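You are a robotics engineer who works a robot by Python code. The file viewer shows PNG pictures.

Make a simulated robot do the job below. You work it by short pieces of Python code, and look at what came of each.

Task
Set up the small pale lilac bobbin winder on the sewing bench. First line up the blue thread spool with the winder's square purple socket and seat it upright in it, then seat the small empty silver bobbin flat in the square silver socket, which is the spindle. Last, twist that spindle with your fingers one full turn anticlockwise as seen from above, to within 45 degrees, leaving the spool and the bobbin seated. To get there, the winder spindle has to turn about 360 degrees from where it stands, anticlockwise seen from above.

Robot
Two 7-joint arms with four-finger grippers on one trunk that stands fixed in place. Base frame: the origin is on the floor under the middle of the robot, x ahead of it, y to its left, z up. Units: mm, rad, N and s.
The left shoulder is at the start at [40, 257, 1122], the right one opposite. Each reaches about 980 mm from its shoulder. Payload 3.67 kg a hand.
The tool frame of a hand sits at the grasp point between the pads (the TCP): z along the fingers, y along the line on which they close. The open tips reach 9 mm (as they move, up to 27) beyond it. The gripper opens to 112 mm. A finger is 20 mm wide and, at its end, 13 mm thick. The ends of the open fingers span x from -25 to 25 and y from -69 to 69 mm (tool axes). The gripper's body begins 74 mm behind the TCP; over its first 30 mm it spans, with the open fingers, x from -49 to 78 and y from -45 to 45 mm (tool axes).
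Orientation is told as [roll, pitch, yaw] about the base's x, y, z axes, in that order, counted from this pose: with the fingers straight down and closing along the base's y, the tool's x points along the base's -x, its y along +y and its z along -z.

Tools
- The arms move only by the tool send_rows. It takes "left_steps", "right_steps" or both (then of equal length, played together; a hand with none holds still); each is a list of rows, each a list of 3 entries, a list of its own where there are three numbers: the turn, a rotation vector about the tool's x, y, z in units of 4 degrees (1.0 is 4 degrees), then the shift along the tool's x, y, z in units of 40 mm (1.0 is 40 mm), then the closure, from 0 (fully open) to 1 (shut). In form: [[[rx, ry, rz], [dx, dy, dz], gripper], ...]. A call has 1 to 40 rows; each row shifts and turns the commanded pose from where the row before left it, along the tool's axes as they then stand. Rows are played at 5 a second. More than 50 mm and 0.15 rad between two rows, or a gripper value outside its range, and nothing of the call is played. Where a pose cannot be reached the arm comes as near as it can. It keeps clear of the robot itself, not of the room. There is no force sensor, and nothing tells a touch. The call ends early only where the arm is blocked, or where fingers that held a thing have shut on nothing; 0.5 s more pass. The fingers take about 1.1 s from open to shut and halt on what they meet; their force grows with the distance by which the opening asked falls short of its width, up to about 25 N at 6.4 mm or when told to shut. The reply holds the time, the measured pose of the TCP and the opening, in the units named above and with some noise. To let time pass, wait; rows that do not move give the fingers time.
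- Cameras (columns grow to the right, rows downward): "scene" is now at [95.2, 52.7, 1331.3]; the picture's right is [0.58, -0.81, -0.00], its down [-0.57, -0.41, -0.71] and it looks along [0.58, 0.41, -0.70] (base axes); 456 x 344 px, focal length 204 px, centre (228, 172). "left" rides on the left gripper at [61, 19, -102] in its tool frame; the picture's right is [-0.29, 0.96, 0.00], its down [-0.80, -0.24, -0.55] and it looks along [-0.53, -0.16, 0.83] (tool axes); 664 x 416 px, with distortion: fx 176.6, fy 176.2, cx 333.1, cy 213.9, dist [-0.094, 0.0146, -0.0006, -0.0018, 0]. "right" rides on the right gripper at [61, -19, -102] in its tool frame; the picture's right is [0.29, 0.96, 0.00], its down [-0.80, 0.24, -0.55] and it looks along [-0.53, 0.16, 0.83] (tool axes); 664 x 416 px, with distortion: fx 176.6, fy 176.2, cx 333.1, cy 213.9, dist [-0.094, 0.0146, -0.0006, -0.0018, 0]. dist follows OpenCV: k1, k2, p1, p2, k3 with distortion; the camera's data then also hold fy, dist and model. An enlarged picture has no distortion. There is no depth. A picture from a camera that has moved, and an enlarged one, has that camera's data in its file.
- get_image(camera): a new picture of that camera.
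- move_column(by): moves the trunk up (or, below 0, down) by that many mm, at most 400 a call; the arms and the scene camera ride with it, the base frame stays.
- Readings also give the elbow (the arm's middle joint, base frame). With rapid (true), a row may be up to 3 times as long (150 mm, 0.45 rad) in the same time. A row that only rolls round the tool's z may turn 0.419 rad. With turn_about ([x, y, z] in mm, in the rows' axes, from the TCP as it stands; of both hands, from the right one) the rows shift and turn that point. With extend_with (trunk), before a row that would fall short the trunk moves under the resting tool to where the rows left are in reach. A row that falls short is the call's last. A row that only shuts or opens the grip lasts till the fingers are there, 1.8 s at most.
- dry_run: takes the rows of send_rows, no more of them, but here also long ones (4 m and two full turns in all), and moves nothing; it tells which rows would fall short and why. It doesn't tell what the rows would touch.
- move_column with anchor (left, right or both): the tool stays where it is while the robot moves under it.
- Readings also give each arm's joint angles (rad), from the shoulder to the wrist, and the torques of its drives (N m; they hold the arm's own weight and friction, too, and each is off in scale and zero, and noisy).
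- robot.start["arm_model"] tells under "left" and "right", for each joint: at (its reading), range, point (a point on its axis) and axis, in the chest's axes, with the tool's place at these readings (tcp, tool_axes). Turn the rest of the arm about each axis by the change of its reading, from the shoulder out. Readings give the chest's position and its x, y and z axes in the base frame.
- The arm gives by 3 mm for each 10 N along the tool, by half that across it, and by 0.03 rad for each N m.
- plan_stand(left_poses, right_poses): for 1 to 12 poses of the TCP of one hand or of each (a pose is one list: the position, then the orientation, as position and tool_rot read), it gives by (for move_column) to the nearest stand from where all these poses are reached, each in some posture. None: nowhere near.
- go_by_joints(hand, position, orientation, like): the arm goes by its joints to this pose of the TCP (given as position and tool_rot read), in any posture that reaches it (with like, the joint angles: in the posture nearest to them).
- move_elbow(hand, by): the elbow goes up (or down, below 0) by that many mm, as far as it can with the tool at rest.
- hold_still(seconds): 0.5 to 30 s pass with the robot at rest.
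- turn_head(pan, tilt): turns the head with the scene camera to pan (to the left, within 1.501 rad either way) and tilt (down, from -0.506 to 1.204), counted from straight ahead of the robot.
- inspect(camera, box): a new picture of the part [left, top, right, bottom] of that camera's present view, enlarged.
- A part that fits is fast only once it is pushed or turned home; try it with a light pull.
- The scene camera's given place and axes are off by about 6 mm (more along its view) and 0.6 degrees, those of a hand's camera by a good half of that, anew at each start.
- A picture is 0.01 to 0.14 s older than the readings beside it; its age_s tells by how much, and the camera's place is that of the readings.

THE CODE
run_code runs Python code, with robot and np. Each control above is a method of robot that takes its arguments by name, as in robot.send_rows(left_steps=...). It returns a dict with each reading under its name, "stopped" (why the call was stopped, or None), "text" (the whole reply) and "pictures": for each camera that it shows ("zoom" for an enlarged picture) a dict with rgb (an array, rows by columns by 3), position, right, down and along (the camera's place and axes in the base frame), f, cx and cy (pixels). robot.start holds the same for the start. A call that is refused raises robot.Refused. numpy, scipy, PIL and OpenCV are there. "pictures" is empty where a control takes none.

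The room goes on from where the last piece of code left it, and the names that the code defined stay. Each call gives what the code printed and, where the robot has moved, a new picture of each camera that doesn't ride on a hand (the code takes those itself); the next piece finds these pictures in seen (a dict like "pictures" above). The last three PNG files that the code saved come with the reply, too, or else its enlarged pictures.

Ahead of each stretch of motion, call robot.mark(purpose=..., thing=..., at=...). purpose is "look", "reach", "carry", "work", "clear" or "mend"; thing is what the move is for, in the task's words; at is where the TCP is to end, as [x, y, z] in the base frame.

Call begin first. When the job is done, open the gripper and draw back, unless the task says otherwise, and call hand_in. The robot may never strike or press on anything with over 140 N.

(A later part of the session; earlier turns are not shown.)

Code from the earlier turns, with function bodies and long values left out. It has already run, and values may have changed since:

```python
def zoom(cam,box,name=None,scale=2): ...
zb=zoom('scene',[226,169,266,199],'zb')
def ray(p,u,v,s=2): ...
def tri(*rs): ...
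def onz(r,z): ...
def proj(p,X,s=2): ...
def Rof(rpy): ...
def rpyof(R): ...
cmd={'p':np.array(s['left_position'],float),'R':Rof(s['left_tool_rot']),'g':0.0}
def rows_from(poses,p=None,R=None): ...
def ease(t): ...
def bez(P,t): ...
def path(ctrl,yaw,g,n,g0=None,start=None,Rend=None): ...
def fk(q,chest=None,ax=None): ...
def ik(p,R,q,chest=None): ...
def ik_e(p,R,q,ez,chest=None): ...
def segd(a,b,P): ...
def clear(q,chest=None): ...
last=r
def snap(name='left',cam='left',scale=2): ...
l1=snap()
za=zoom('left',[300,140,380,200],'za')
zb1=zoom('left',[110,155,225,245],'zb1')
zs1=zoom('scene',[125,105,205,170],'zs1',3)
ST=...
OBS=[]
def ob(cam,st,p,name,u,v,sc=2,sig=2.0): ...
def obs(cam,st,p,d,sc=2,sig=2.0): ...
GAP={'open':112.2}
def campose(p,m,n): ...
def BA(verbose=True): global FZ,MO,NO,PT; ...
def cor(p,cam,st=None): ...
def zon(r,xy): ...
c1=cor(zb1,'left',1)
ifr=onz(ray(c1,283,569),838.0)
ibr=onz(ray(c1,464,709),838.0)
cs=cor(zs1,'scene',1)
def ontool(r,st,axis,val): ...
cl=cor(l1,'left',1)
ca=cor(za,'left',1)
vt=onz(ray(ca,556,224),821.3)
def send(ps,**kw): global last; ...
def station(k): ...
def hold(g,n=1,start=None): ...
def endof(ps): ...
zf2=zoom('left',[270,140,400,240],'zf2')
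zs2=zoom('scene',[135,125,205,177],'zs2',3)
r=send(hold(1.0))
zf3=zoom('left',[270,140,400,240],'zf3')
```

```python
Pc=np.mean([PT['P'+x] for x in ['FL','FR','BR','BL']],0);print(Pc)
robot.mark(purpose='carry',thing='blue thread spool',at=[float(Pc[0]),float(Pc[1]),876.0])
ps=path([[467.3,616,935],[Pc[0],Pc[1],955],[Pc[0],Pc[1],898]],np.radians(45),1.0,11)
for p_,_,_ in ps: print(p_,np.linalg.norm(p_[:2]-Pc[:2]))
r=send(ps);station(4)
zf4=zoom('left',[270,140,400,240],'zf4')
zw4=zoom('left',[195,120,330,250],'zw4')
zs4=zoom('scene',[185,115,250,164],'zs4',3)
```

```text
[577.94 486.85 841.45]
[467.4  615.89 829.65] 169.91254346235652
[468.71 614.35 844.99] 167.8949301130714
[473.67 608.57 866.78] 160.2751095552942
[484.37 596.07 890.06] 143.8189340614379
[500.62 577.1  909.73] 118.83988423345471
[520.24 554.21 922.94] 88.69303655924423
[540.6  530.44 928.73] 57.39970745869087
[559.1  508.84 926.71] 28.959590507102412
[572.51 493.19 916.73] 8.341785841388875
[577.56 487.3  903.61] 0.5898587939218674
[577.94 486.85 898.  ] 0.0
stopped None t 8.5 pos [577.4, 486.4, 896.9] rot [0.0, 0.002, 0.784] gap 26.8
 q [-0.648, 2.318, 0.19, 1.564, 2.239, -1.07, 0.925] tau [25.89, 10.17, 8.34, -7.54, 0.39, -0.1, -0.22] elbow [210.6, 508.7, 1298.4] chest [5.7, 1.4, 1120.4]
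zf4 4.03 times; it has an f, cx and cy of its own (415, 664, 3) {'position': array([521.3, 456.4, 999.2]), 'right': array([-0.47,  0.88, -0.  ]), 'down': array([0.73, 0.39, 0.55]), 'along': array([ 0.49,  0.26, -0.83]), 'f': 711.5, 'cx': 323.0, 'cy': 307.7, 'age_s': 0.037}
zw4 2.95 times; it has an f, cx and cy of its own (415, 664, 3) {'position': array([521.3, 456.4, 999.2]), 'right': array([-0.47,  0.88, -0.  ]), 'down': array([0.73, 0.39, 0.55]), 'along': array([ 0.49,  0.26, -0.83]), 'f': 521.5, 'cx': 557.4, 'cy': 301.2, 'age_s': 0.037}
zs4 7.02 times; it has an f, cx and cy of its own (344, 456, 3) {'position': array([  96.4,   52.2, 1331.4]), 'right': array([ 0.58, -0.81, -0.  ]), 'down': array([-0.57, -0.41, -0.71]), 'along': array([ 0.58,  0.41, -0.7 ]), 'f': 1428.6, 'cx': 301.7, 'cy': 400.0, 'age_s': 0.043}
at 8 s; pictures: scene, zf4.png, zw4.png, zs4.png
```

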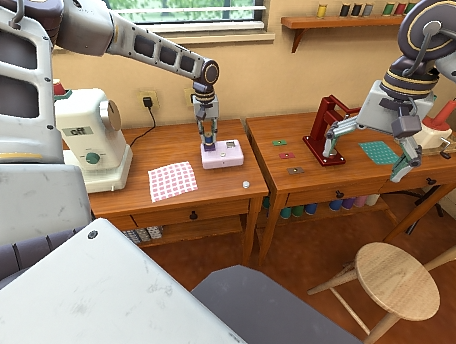

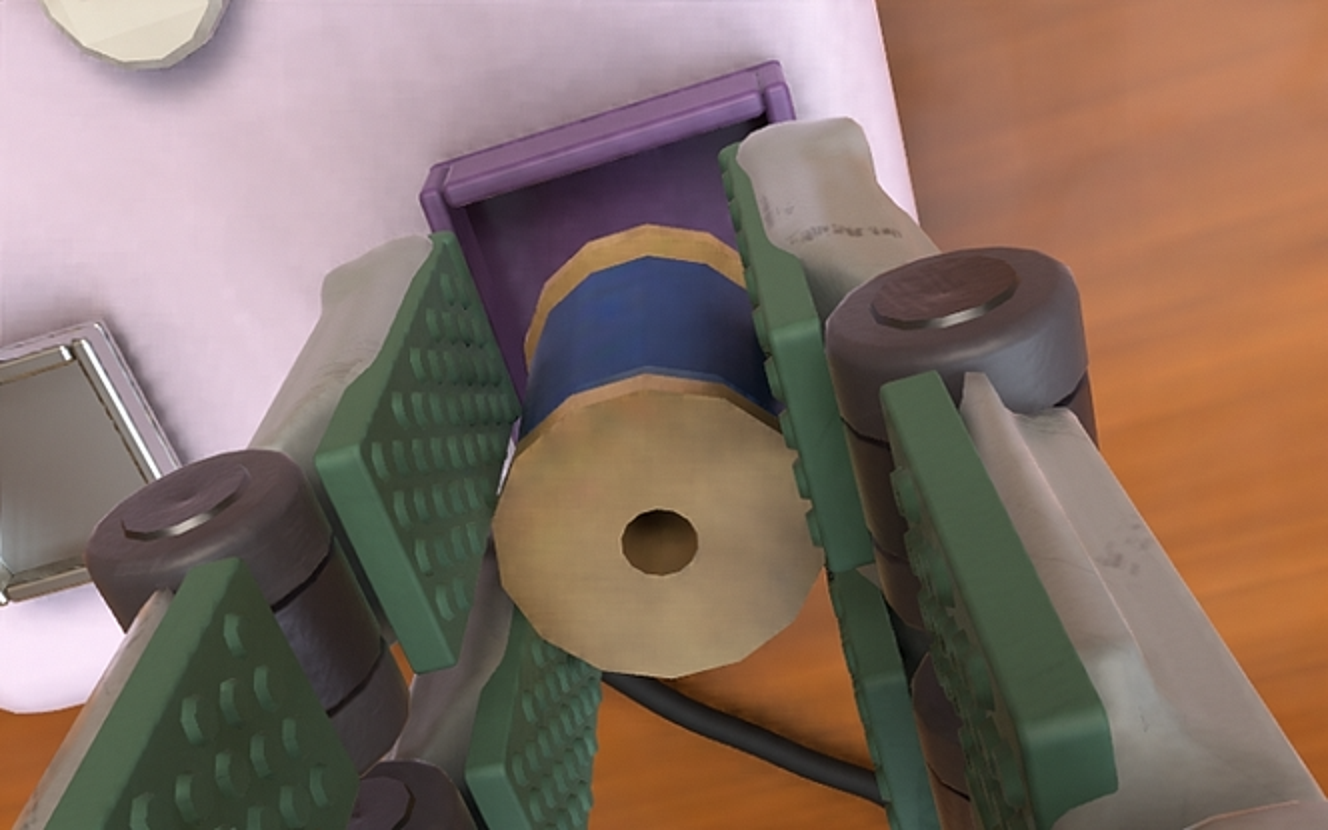

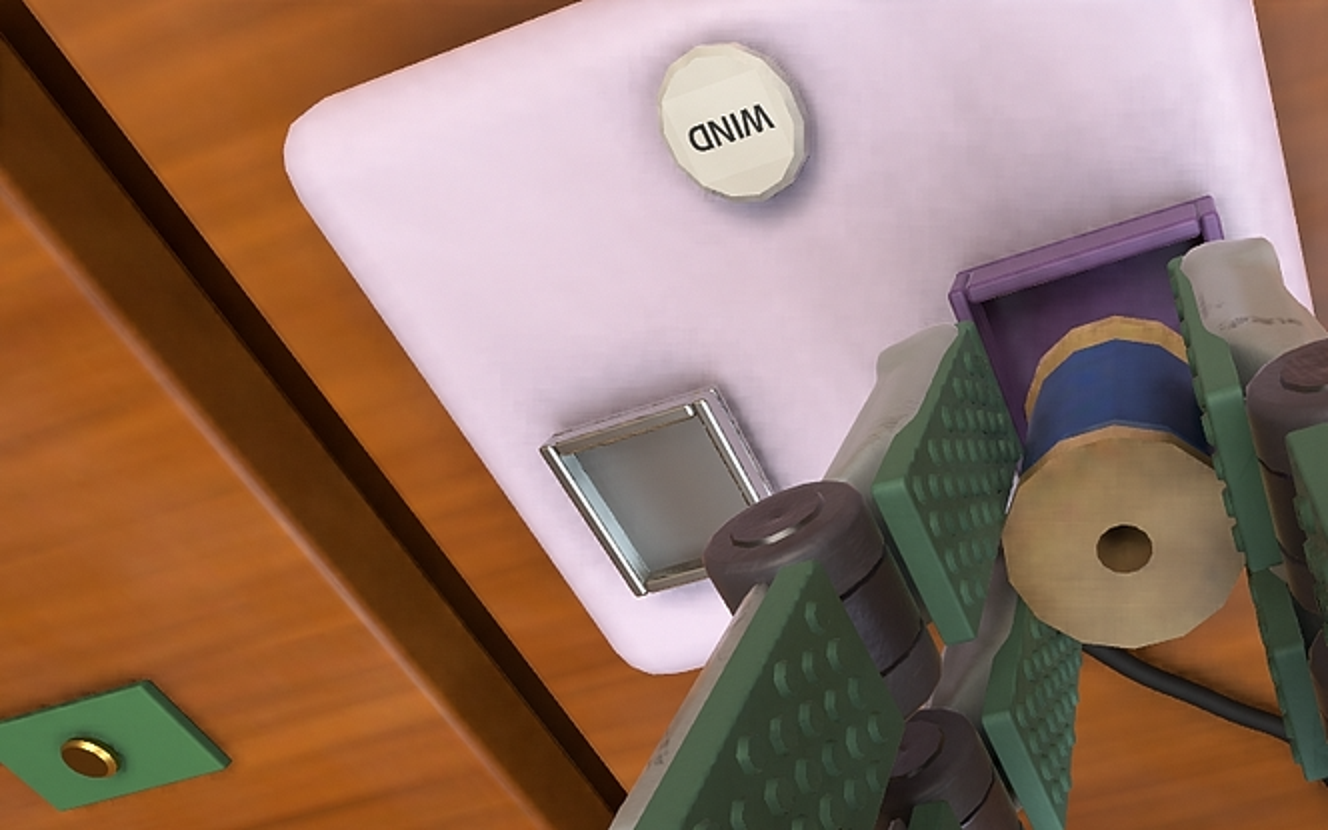

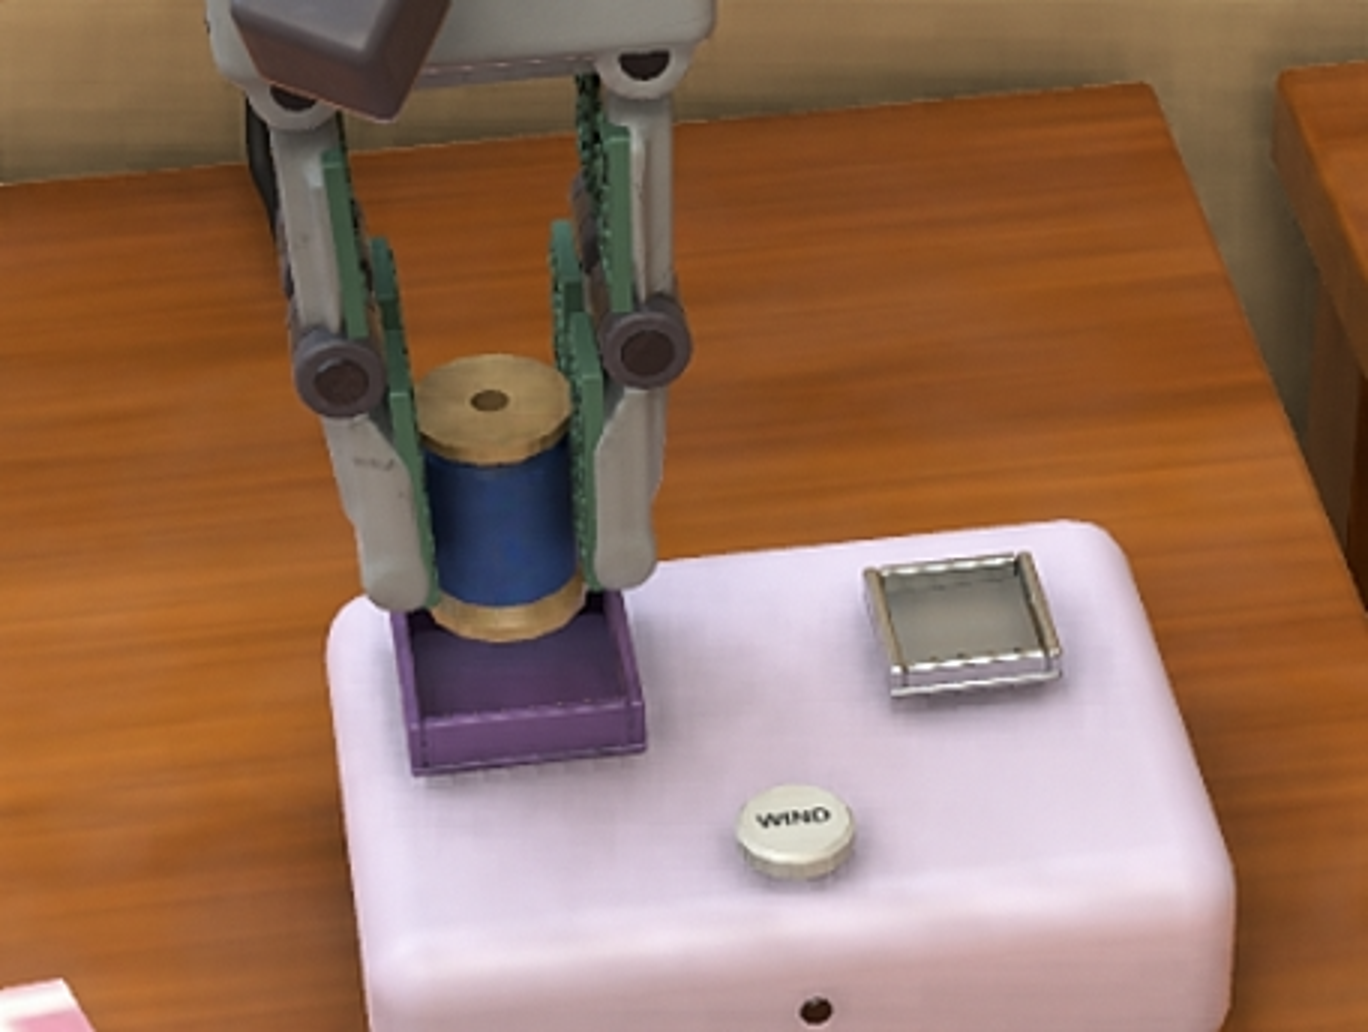

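```python
GAP['g27']=26.8
obs('left',4,zf4,{'PFR':(419,194),'PFL':(786,80),'spool4':(659,542)},sig=3)
obs('left',4,zf4,{('F',25,-1,'g27'):(453,230),('F',5,-1,'g27'):(521,412),('F',25,1,'g27'):(718,151)},sig=3)
obs('left',4,zw4,{'btn':(731,128),'SFR':(539,449),'SFL':(707,398),'SBR':(636,599)},sig=2.5)
obs('scene',4,zs4,{'spool4':(489,401),'btn':(794,819),'PFL':(410,723),'PFR':(644,701),'SBL':(863,569),'SBR':(1029,551),'SFR':(1061,653),'SFL':(890,670)},3,2.5)
obs('scene',4,zs4,{('F',25,-1,'g27'):(587,590),('F',25,1,'g27'):(440,605)},3,3)
BA()
Pc=np.mean([PT['P'+x] for x in ['FL','FR','BR','BL']],0);Sc=np.mean([PT['S'+x] for x in ['FL','FR','BR','BL']],0);print(Pc,Sc)
c4=cor(zs4,'scene',4)
print('P bottom',zon(ray(c4,412,777,3),PT['PFL']),zon(ray(c4,648,752,3),PT['PFR']))
print('S bottom',zon(ray(c4,891,699,3),PT['SFL']),zon(ray(c4,1061,681,3),PT['SFR']))
print('spool bottom', zon(ray(c4,513,642,3),PT['spool4']-15*np.array([.742,.67,0])))
```

```text
rms 0.4607082793022122 max 1.634516629445405
scene [ 0.84 -1.78  2.21  0.1  -1.81  1.57] [2.73 2.83 2.04 3.65 3.49 2.37]
left [-0.75  1.9  -3.76  1.14 -4.84 -3.72] [0.31 0.4  0.64 1.83 2.   1.59]
right [-3.01 -1.31  0.05  3.26 -0.03  1.66] [1.82 1.69 2.18 3.64 2.87 2.65]
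{'g27': array([26.3 , -0.23]), 'g56': array([24.7 ,  0.37]), 'open': array([9.07, 0.37])} {'g27': array([0.71, 0.2 ]), 'g56': array([0.65, 0.16]), 'open': array([0.49, 0.24])}
PBL [578.09 516.79 841.88] [0.52 0.4  0.85]
PBR [608.55 486.44 841.05] [0.6  0.44 0.88]
PFL [547.18 485.76 841.8 ] [0.41 0.36 0.79]
PFR [577.81 455.59 841.15] [0.48 0.38 0.82]
SBL [637.73 448.95 838.63] [0.69 0.46 0.94]
SBR [660.66 426.11 838.15] [0.77 0.49 0.98]
SFL [614.75 426.11 838.45] [0.62 0.44 0.91]
SFR [637.82 403.27 838.2 ] [0.69 0.48 0.95]
bob [531.3  283.79 790.84] [1.15 1.01 1.85]
btn [572.16 417.04 836.24] [0.49 0.41 0.84]
cloth [505.23 544.82 780.48] [0.46 0.42 0.9 ]
spool [467.05 616.17 821.51] [0.36 0.36 0.85]
spool4 [577.11 486.19 895.62] [0.76 0.57 1.23]
[577.91 486.15 841.47] [637.74 426.11 838.36]
P bottom (np.float64(829.9340150572777), np.float64(0.4307527776002005)) (np.float64(829.6084657093683), np.float64(0.42395850497496845))
S bottom (np.float64(831.7224303176766), np.float64(0.07816949508913511)) (np.float64(831.5529395171291), np.float64(0.10494722349092064))
spool bottom (np.float64(853.4192089714433), np.float64(0.41838530093914295))
at 8 s; pictures: none, as the robot has not moved
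```

```python
robot.mark(purpose='carry',thing='blue thread spool',at=[578.0,486.3,874.5])
r=send(path([[578.2,486.6,874.0]],np.radians(45),1.0,5));station(5)
zf5=zoom('left',[270,140,400,240],'zf5')
zs5=zoom('scene',[185,115,250,164],'zs5',3)
```

```text
stopped None t 9.8 pos [577.7, 485.8, 876.8] rot [-0.001, 0.001, 0.783] gap 26.8
 q [-0.693, 2.316, 0.197, 1.56, 2.227, -1.03, 0.93] tau [22.81, 9.44, 7.7, -6.96, 0.38, -0.06, -0.21] elbow [220.0, 511.9, 1289.0] chest [5.3, 1.0, 1120.5]
zf5 4.03 times; it has an f, cx and cy of its own (415, 664, 3) {'position': array([521.6, 456.7, 978. ]), 'right': array([-0.47,  0.88,  0.  ]), 'down': array([0.73, 0.39, 0.55]), 'along': array([ 0.49,  0.26, -0.83]), 'f': 711.5, 'cx': 323.0, 'cy': 307.7, 'age_s': 0.051}
zs5 7.02 times; it has an f, cx and cy of its own (344, 456, 3) {'position': array([  95.9,   51.7, 1331.5]), 'right': array([ 0.58, -0.81, -0.  ]), 'down': array([-0.57, -0.41, -0.71]), 'along': array([ 0.58,  0.41, -0.7 ]), 'f': 1428.6, 'cx': 301.7, 'cy': 400.0, 'age_s': 0.023}
at 10 s; pictures: scene, zf5.png, zs5.png
```

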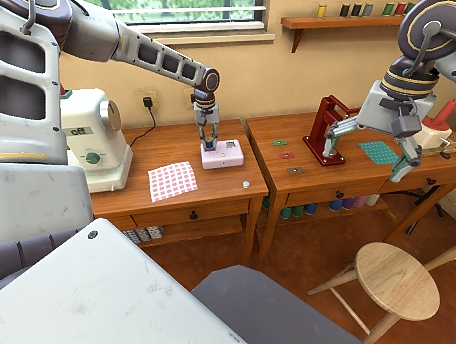

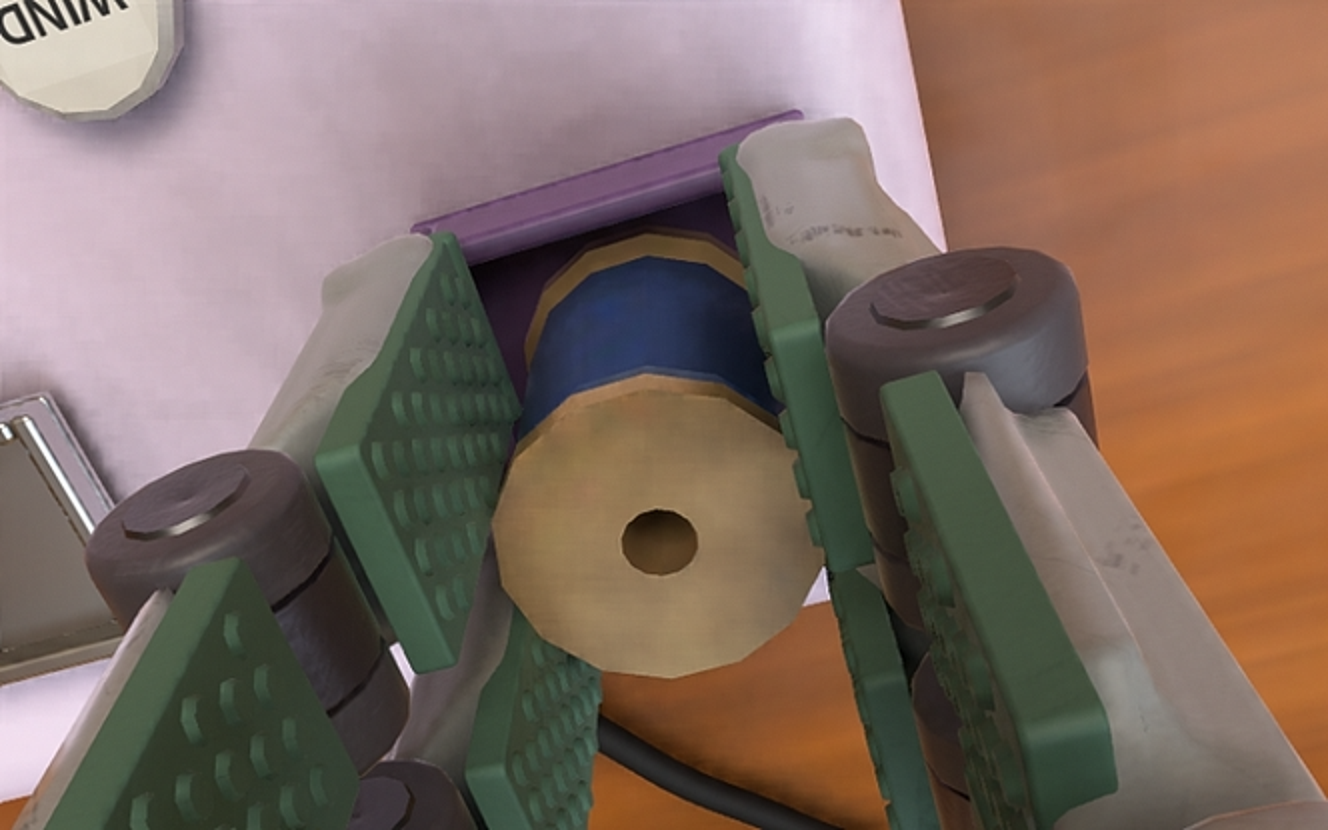

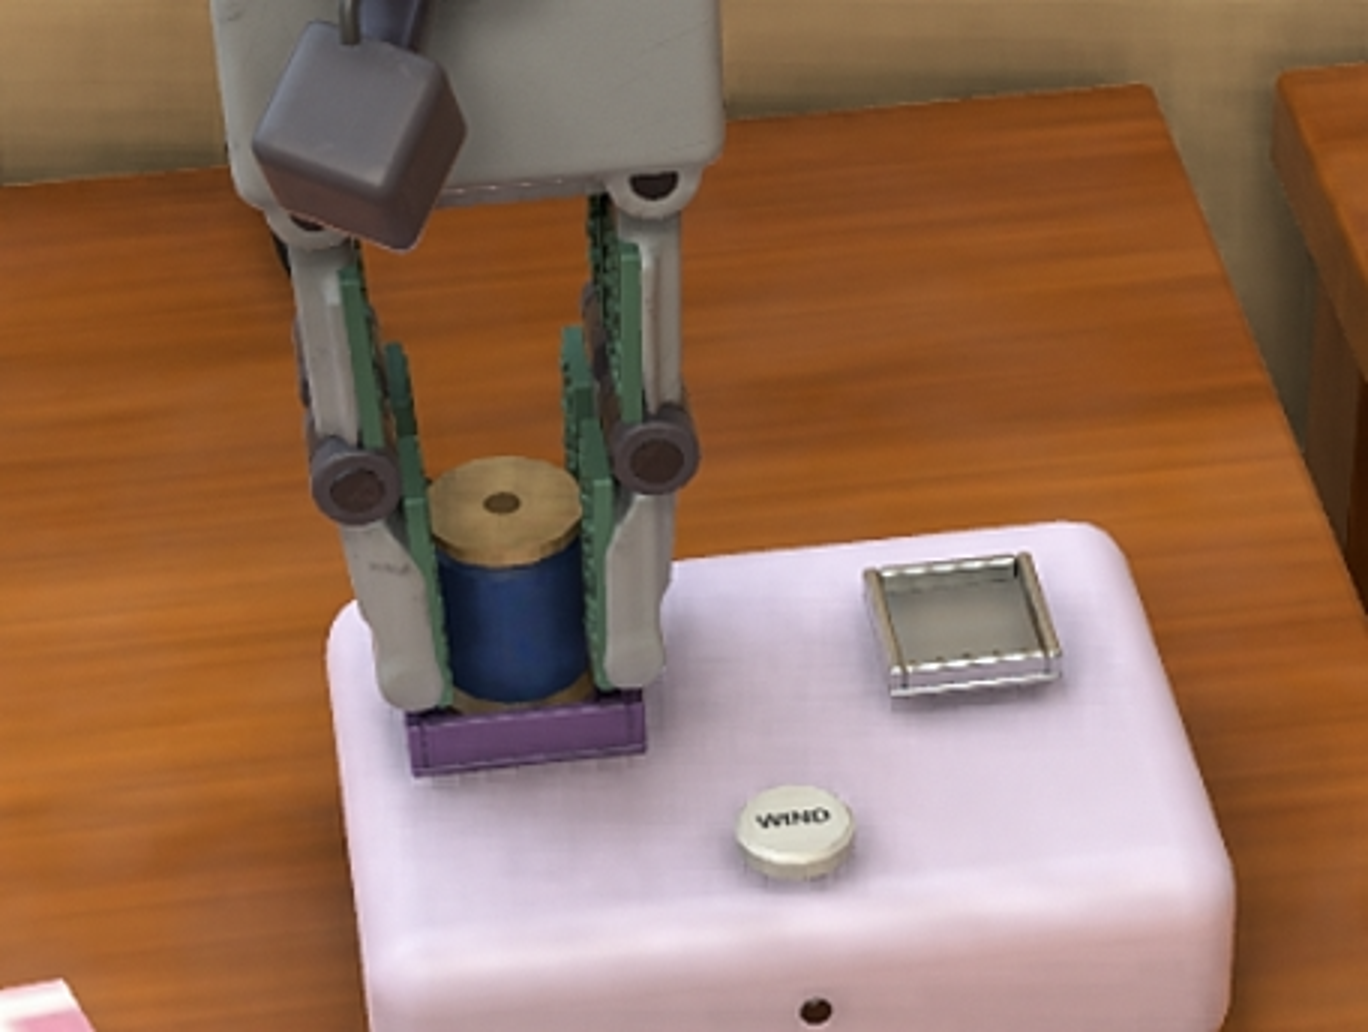

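```python
robot.mark(purpose='work',thing='blue thread spool',at=[578.0,486.3,875.5])
r=send(path([[578.2,486.6,871.0]],np.radians(45),1.0,2));station(6)
zf6=zoom('left',[270,140,400,240],'zf6')
zs6=zoom('scene',[185,115,250,164],'zs6',3)
zb6=zoom('left',[0,0,200,130],'zb6')
```

```text
stopped None t 10.5 pos [577.8, 485.8, 876.7] rot [0.001, 0.001, 0.783] gap 26.8
 q [-0.698, 2.316, 0.201, 1.555, 2.229, -1.033, 0.929] tau [18.63, 9.58, 6.05, -5.63, 0.36, 0.66, -0.2] elbow [222.3, 510.6, 1290.2] chest [4.3, 1.1, 1121.7]
zf6 4.03 times; it has an f, cx and cy of its own (415, 664, 3) {'position': array([521.9, 456.6, 978. ]), 'right': array([-0.47,  0.88,  0.  ]), 'down': array([0.74, 0.39, 0.55]), 'along': array([ 0.49,  0.26, -0.83]), 'f': 711.5, 'cx': 323.0, 'cy': 307.7, 'age_s': 0.049}
zs6 7.02 times; it has an f, cx and cy of its own (344, 456, 3) {'position': array([  95. ,   51.4, 1331.6]), 'right': array([ 0.58, -0.81, -0.  ]), 'down': array([-0.57, -0.41, -0.71]), 'along': array([ 0.58,  0.41, -0.7 ]), 'f': 1428.6, 'cx': 301.7, 'cy': 400.0, 'age_s': 0.021}
zb6 2.60 times; it has an f, cx and cy of its own (415, 664, 3) {'position': array([521.9, 456.6, 978. ]), 'right': array([-0.47,  0.88,  0.  ]), 'down': array([0.74, 0.39, 0.55]), 'along': array([ 0.49,  0.26, -0.83]), 'f': 459.4, 'cx': 1002.1, 'cy': 650.0, 'age_s': 0.049}
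at 11 s; pictures: scene, zf6.png, zs6.png, zb6.png
```

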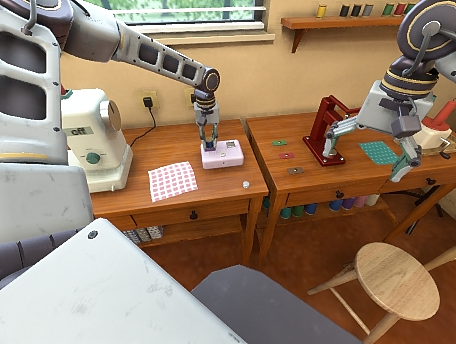

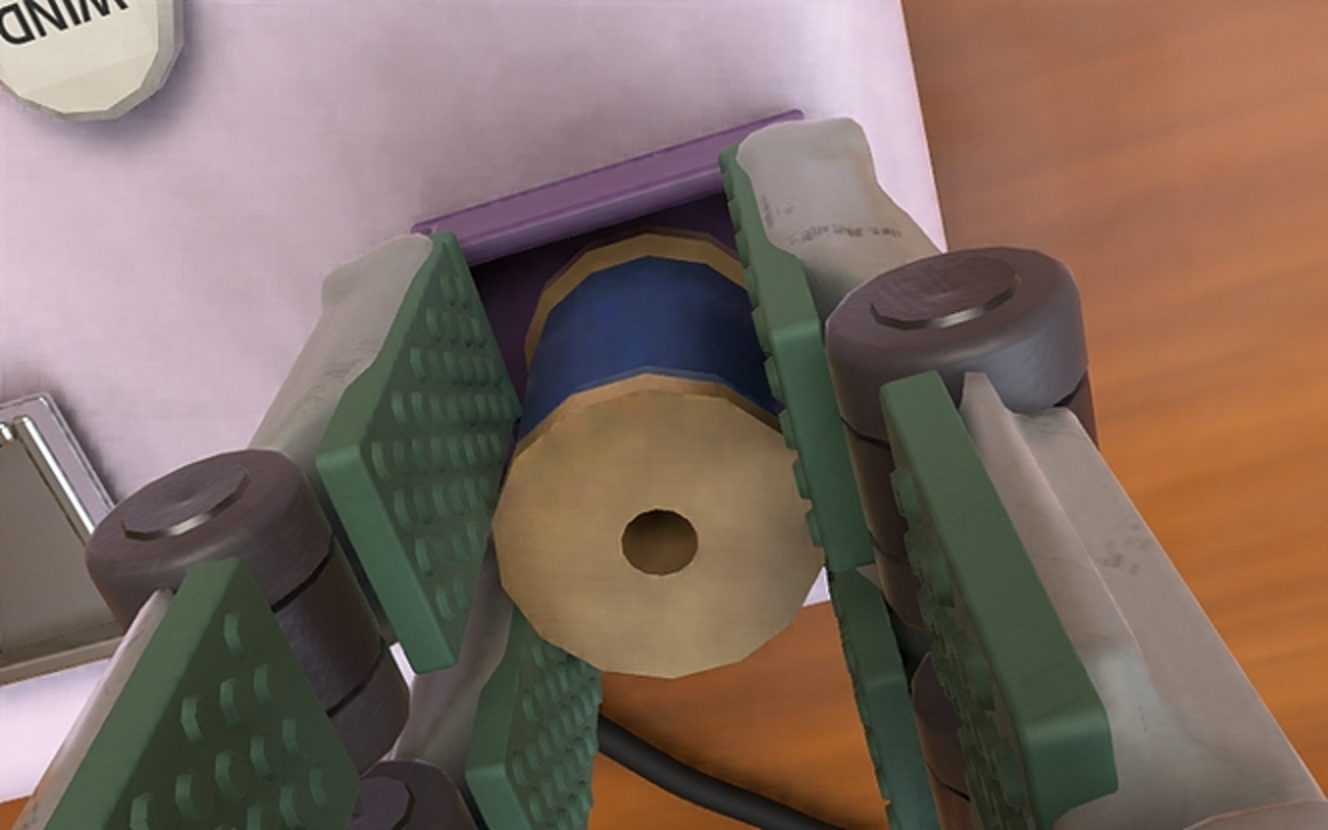

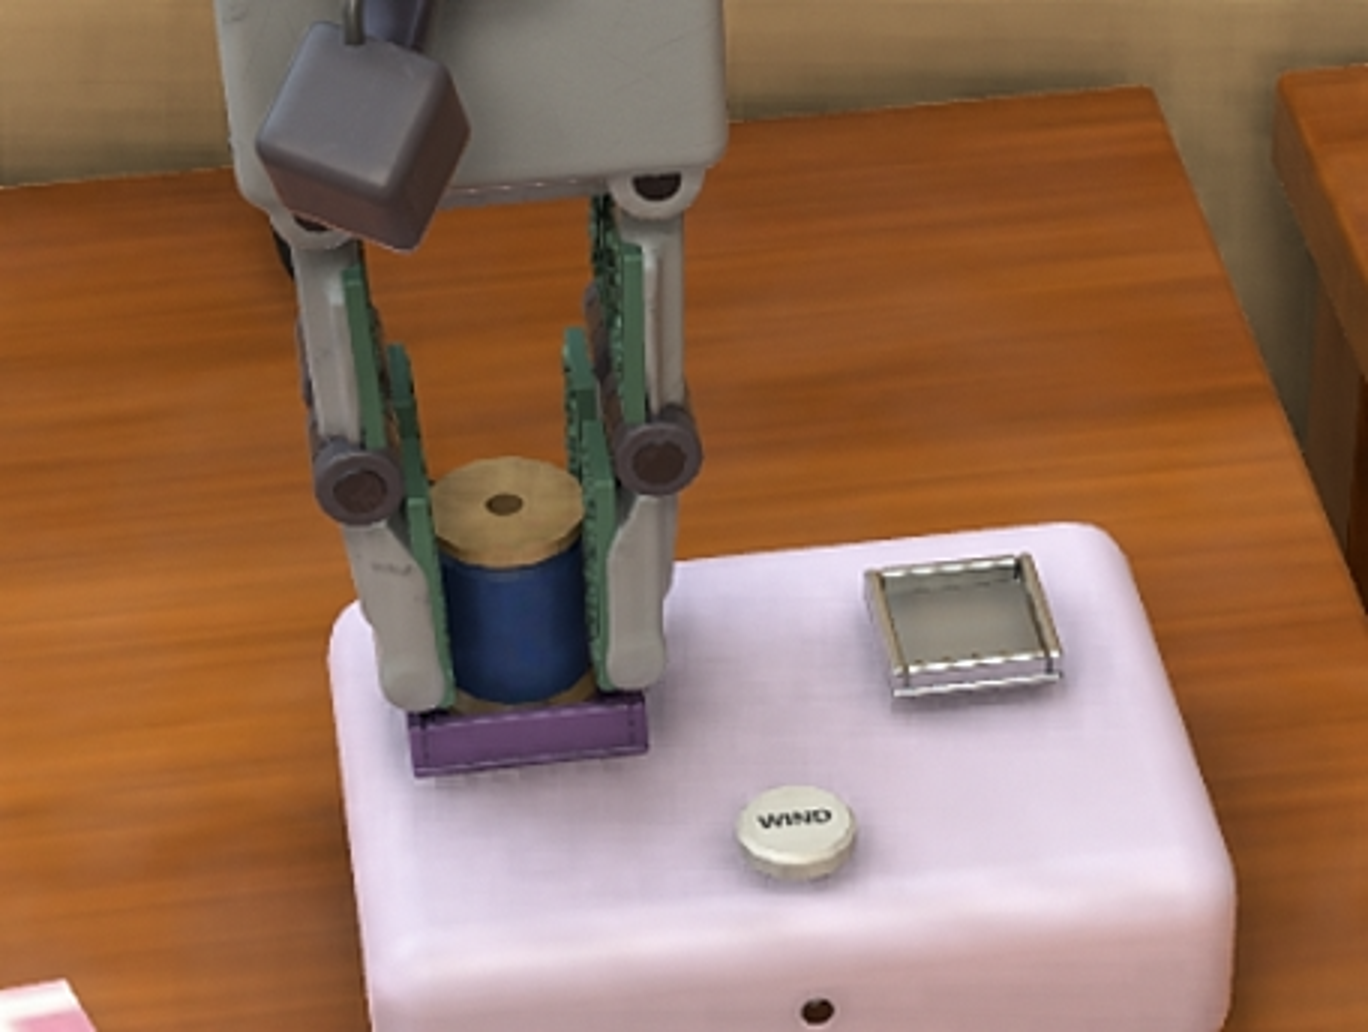

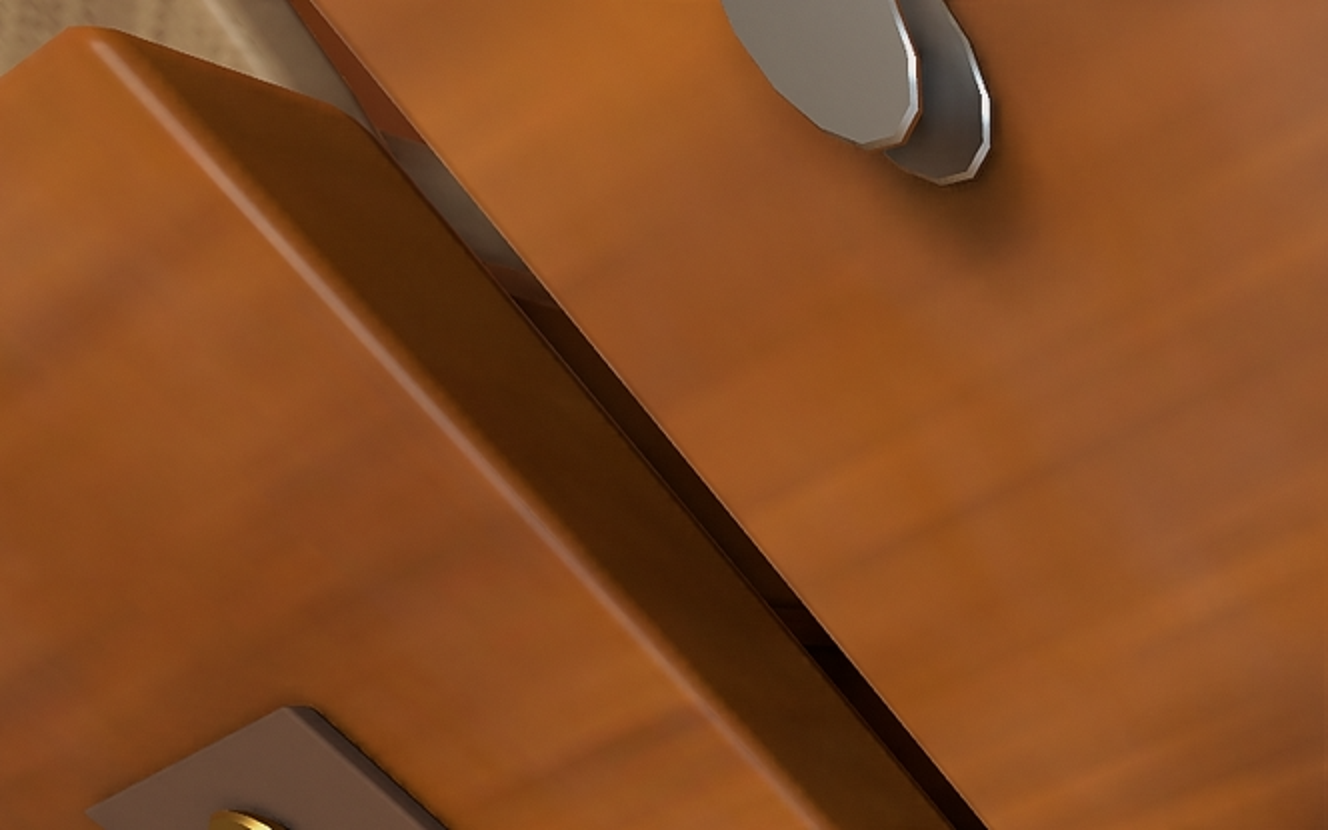

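```python
print('spool top st4, st5',zon(ray(cor(zs4,'scene'),489,401,3),[577.2,486.1]),zon(ray(cor(zs5,'scene'),502,502,3),[577.6,486.0]))
robot.mark(purpose='clear',thing='blue thread spool',at=[578.0,486.3,877])
p_=np.array([578.2,486.6,877.0])
r=send([(p_,cmd['R'],1.0),(p_,cmd['R'],0.6)])
B=PT['bob']
ps=path([[578.2,486.6,945],[578.2,486.6,955],[B[0],B[1],950],[B[0],B[1],845]],np.radians(-20),0.64,14)
for p_,R_,_ in ps: print(p_,np.degrees(rpyof(R_))[2])
rows=rows_from(ps);print(max(np.linalg.norm(x[0])*np.radians(4) for x in rows),max(np.linalg.norm(x[1])*40 for x in rows))
d=robot.dry_run(left_steps=rows);print(d['text'])
if r['left_finger_gap']>40 and 'every row' in d['text']:
    robot.mark(purpose='reach',thing='silver bobbin',at=[float(B[0]),float(B[1]),812.5])
    r=send(ps);station(7)
    zf7=zoom('left',[280,135,390,225],'zf7')
    zs7=zoom('scene',[195,128,280,198],'zs7',3)
    zr7=zoom('right',[415,160,485,215],'zr7')
```

```text
spool top st4, st5 (np.float64(895.8030335016467), np.float64(0.4396011438474259)) (np.float64(874.0135360161477), np.float64(0.04052630058087627))
stopped None t 11.6 pos [577.9, 485.9, 876.9] rot [0.001, 0.004, 0.782] gap 44.5
 q [-0.695, 2.314, 0.199, 1.559, 2.229, -1.037, 0.93] tau [24.63, 10.35, 8.9, -8.16, 0.53, -0.19, -0.2] elbow [218.6, 511.3, 1287.5] chest [5.7, 1.8, 1120.7]
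[578.2  486.6  881.32] 44.052478134110785
[578.15 486.38 893.41] 41.399416909621
[577.56 483.82 911.75] 37.32507288629738
[574.44 470.36 930.42] 32.11370262390672
[568.55 444.88 938.68] 26.049562682215747
[561.75 415.47 939.05] 19.416909620991266
[554.73 385.11 934.39] 12.500000000000009
[547.91 355.63 925.6 ] 5.58309037900877
[541.74 328.92 912.93] -1.0495626822157305
[536.71 307.17 896.72] -7.113702623906681
[533.34 292.61 878.36] -12.325072886297356
[531.75 285.73 861.25] -16.399416909620978
[531.33 283.92 849.32] -19.05247813411076
[531.3  283.79 845.  ] -19.999999999999986
0.12072284694917053 31.509192843554974
every row is in reach
stopped None t 14.9 pos [531.5, 283.0, 847.0] rot [0.0, 0.001, -0.349] gap 41.5
 q [-0.833, 2.367, 0.522, 1.906, 1.957, -0.997, 0.393] tau [24.51, 5.03, 9.29, -5.36, 0.58, -0.26, -0.28] elbow [252.8, 490.2, 1275.5] chest [5.1, 0.6, 1120.7]
zf7 4.48 times; it has an f, cx and cy of its own (415, 664, 3) {'position': array([480.2, 322.4, 949.6]), 'right': array([0.6, 0.8, 0. ]), 'down': array([ 0.67, -0.5 ,  0.55]), 'along': array([ 0.44, -0.33, -0.83]), 'f': 790.5, 'cx': 322.3, 'cy': 364.4, 'age_s': 0.038}
zs7 4.92 times; it has an f, cx and cy of its own (344, 456, 3) {'position': array([  96.3,   51.3, 1331.3]), 'right': array([ 0.58, -0.81, -0.  ]), 'down': array([-0.57, -0.41, -0.71]), 'along': array([ 0.58,  0.41, -0.7 ]), 'f': 1000.7, 'cx': 181.3, 'cy': 216.2, 'age_s': 0.044}
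zr7 6.91 times; it has an f, cx and cy of its own (415, 664, 3) {'position': array([ 446.7,   -3.7, 1164.1]), 'right': array([-0.29,  0.96, -0.  ]), 'down': array([0.8 , 0.24, 0.55]), 'along': array([ 0.53,  0.16, -0.83]), 'f': 1219.6, 'cx': -530.3, 'cy': 405.6, 'age_s': 0.048}
at 15 s; pictures: scene, zf7.png, zs7.png, zr7.png
```

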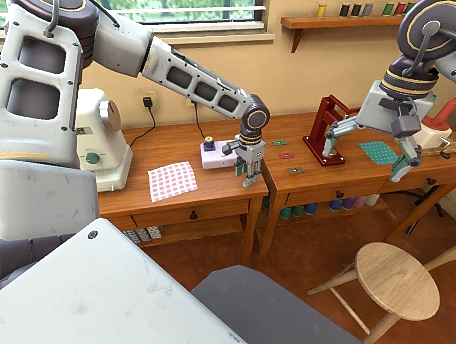

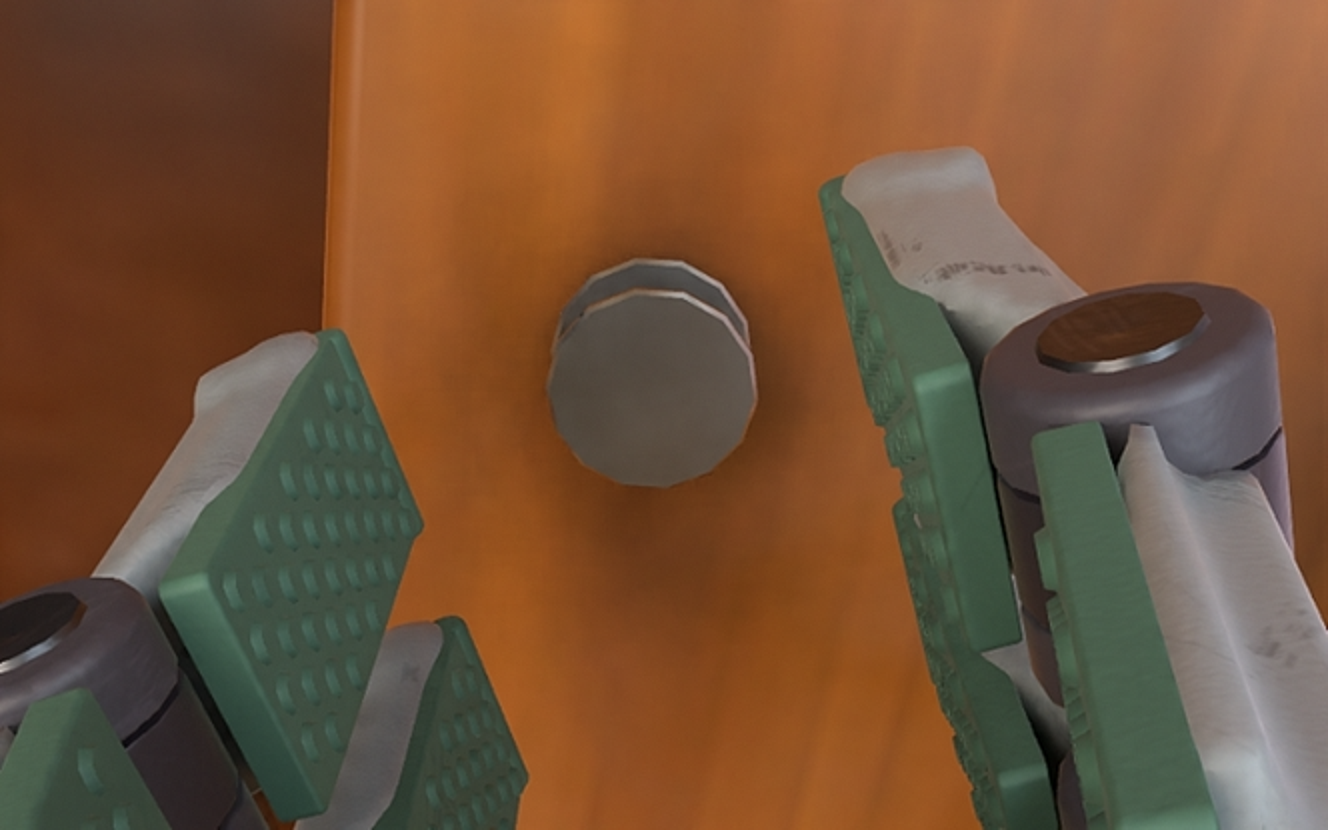

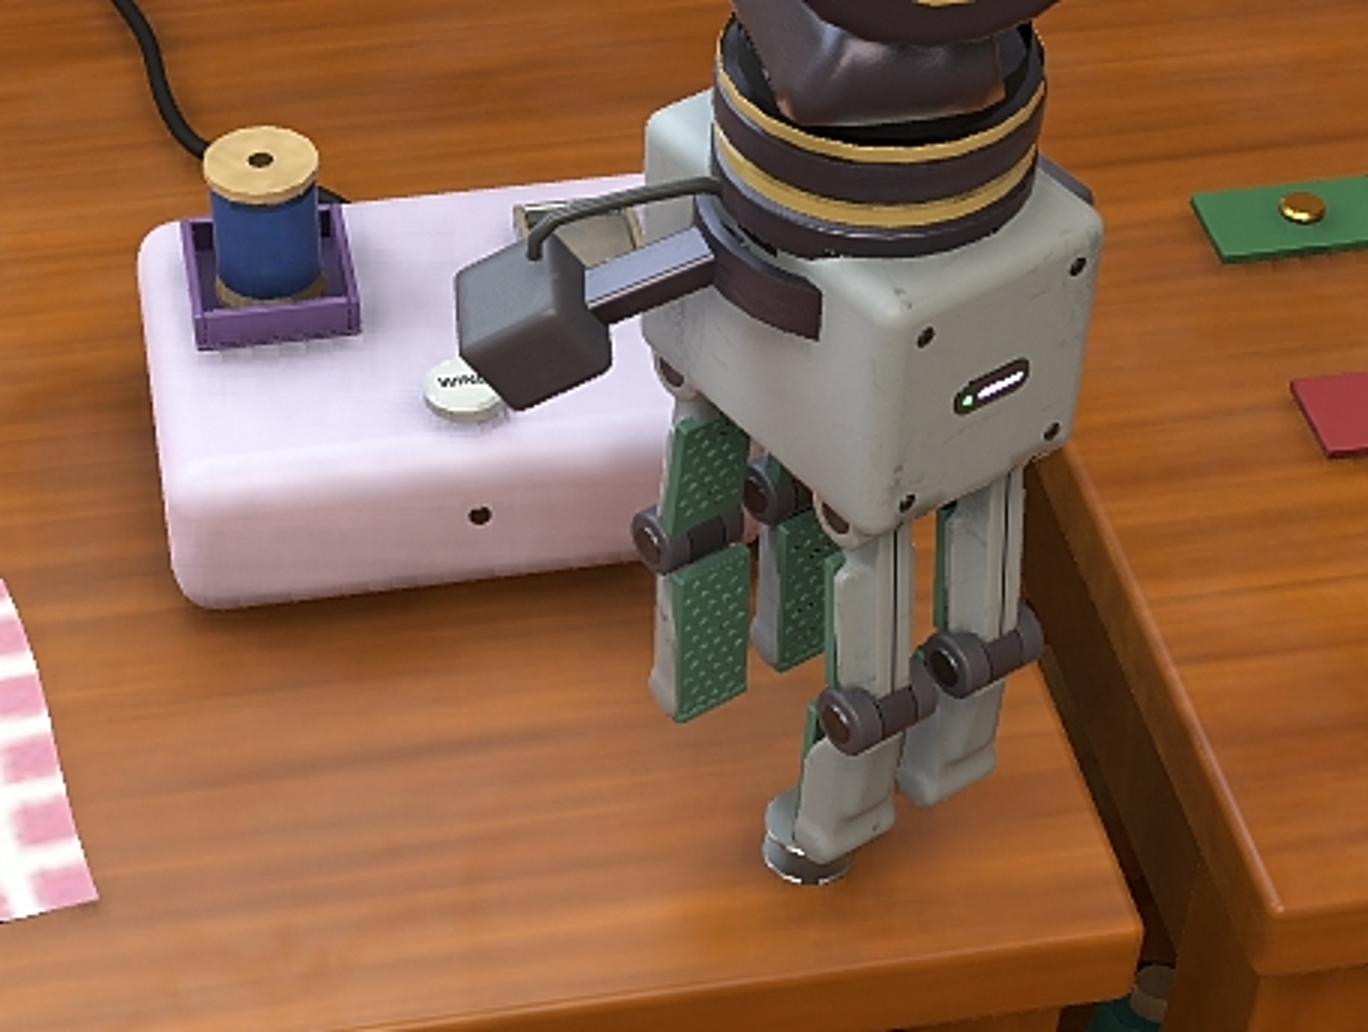

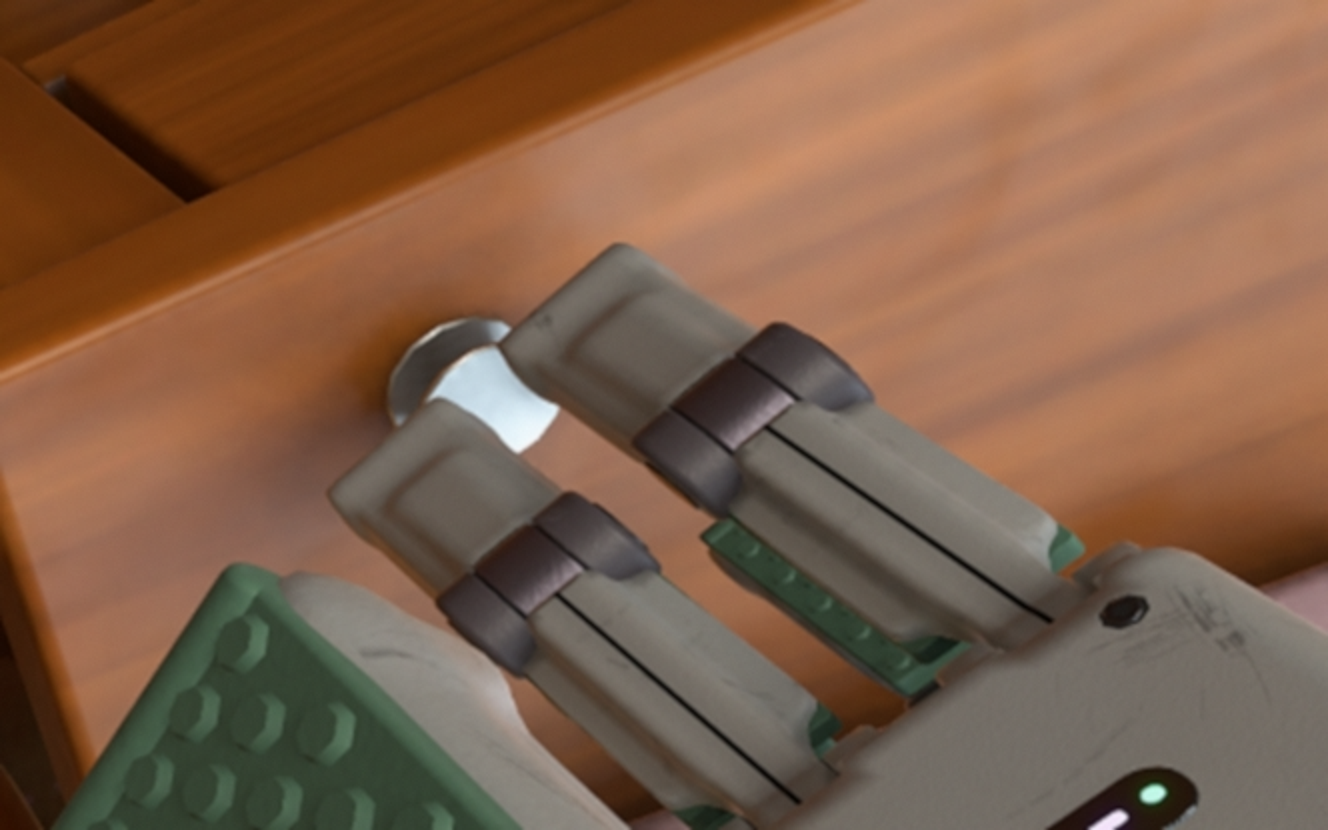

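```python
GAP['g41']=41.5
obs('left',7,zf7,{'bob':(652,391)},sig=2)
obs('left',7,zf7,{('F',25,-1,'g41'):(343,328),('F',5,-1,'g41'):(424,527),('F',-5,-1,'g41'):(462,615),('F',-25,-1,'g41'):(529,780),('F',25,1,'g41'):(818,185),('F',-5,1,'g41'):(891,507)},sig=3)
obs('scene',7,zs7,{('F',25,1,'g41'):(677,724),('F',5,1,'g41'):(746,690),('F',-5,1,'g41'):(779,673)},3,2.5)
obs('scene',7,zs7,{'cloth':(98,900),'PFL':(195,315),'PFR':(358,298)},3,2)
BA()
print('bob in tool',ST[7][1].T@(PT['bob']-ST[7][0]))
c7=cor(zf7,'left',7)
zt=PT['bob'][2]
print('dia',np.linalg.norm(onz(ray(c7,547,386),zt-.5)-onz(ray(c7,759,393),zt-.5)))
vt=onz(ray(c7,637,292),zt);print('bottom',zon(ray(c7,636,257),vt))
for k,p in [(0,left0),(1,l1),(2,zf2),(3,zf3),(4,zf4),(5,zf5),(6,zf6),(7,zf7)]:
    print(k,ST[k][1].T@(p['position']-ST[k][0]),ST[k][1].T@p['along']*100)
cb=cor(zb,'scene',0)
vt=onz(ray(cb,462,384),zt);print('bottom',zon(ray(cb,459,436),vt))
```

```text
rms 12.815156724949206 max 202.79019094394246
scene [ 2.32 -0.67  0.36  0.8  -3.11  3.03] [2.66 2.6  1.75 3.5  3.5  1.76]
left [-0.95  1.93 -3.71  1.21 -4.37 -4.26] [0.3  0.39 0.6  1.78 1.94 1.48]
right [-4.1  -1.65 -1.    3.27 -0.51  2.18] [1.68 1.71 2.19 3.56 2.86 2.37]
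{'g27': array([26.3 , -0.16]), 'g41': array([27.44,  0.42]), 'g56': array([24.69,  0.39]), 'open': array([9.08, 0.34])} {'g27': array([0.71, 0.22]), 'g41': array([0.66, 0.17]), 'g56': array([0.65, 0.16]), 'open': array([0.49, 0.22])}
PBL [578.3  516.71 841.69] [0.51 0.38 0.83]
PBR [608.85 486.34 840.79] [0.58 0.41 0.85]
PFL [547.36 485.67 841.7 ] [0.38 0.33 0.76]
PFR [578.06 455.49 841.  ] [0.44 0.34 0.78]
SBL [638.12 448.81 838.32] [0.66 0.43 0.9 ]
SBR [661.15 425.94 837.78] [0.73 0.44 0.93]
SFL [615.13 425.92 838.12] [0.59 0.4  0.86]
SFR [638.28 403.04 837.8 ] [0.66 0.42 0.89]
bob [531.05 283.14 790.38] [0.51 0.36 1.12]
btn [572.44 416.84 835.94] [0.46 0.36 0.8 ]
cloth [505.44 544.58 779.84] [0.46 0.41 0.91]
spool [467.   616.05 821.62] [0.36 0.35 0.85]
spool4 [577.24 486.03 895.69] [0.75 0.56 1.22]
  big scene 7 cloth [ -72.63 -202.79]
bob in tool [ 0.42 -0.02 56.62]
dia 23.108957958087878
bottom (np.float64(778.3651168707258), np.float64(0.22747598116624612))
0 [  60.73   21.44 -103.8 ] [-53.07 -16.02  83.22]
1 [  61.53   18.66 -102.78] [-52.98 -15.7   83.35]
2 [  61.46   19.   -103.42] [-53.04 -16.04  83.24]
3 [  60.62   18.22 -103.54] [-53.3  -15.99  83.09]
4 [  61.11   18.37 -102.18] [-53.02 -16.06  83.26]
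5 [  60.39   18.85 -101.16] [-53.18 -15.83  83.19]
6 [  60.32   18.84 -101.22] [-53.1  -15.87  83.23]
7 [  61.78   19.48 -102.54] [-53.1  -16.    83.21]
bottom (np.float64(778.1213755648281), np.float64(0.24342739052505336))
at 15 s; pictures: none, as the robot has not moved
```

```python
OBS[:]=[o for o in OBS if not(o[1]==7 and o[3]=='cloth')]
BA(False);print(PT['bob'])
cmd['p']=np.array([531.3,283.2,847.2])
robot.mark(purpose='reach',thing='silver bobbin',at=[531.0,283.1,812.2])
r=send(path([[531.0,283.1,812.2]],np.radians(-20),0.68,4));station(8)
zf8=zoom('left',[280,135,390,225],'zf8')
zs8=zoom('scene',[222,160,274,199],'zs8',3)
```

```text
[530.9  283.28 790.87]
stopped None t 16.2 pos [531.5, 283.4, 812.2] rot [-0.002, 0.005, -0.35] gap 34.5
 q [-0.906, 2.391, 0.515, 1.883, 1.927, -0.937, 0.408] tau [26.21, 4.46, 8.8, -4.34, 0.33, -0.2, -0.22] elbow [269.6, 483.8, 1264.0] chest [5.2, 0.6, 1120.7]
zf8 4.48 times; it has an f, cx and cy of its own (415, 664, 3) {'position': array([480.1, 321.2, 913.7]), 'right': array([ 0.6,  0.8, -0. ]), 'down': array([ 0.67, -0.5 ,  0.55]), 'along': array([ 0.44, -0.33, -0.83]), 'f': 790.5, 'cx': 322.3, 'cy': 364.4, 'age_s': 0.034}
zs8 8.77 times; it has an f, cx and cy of its own (344, 456, 3) {'position': array([  96.5,   51.4, 1331.3]), 'right': array([ 0.58, -0.81, -0.  ]), 'down': array([-0.57, -0.41, -0.71]), 'along': array([ 0.58,  0.41, -0.7 ]), 'f': 1785.8, 'cx': 52.6, 'cy': 106.2, 'age_s': 0.04}
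at 16 s; pictures: scene, zf8.png, zs8.png
```

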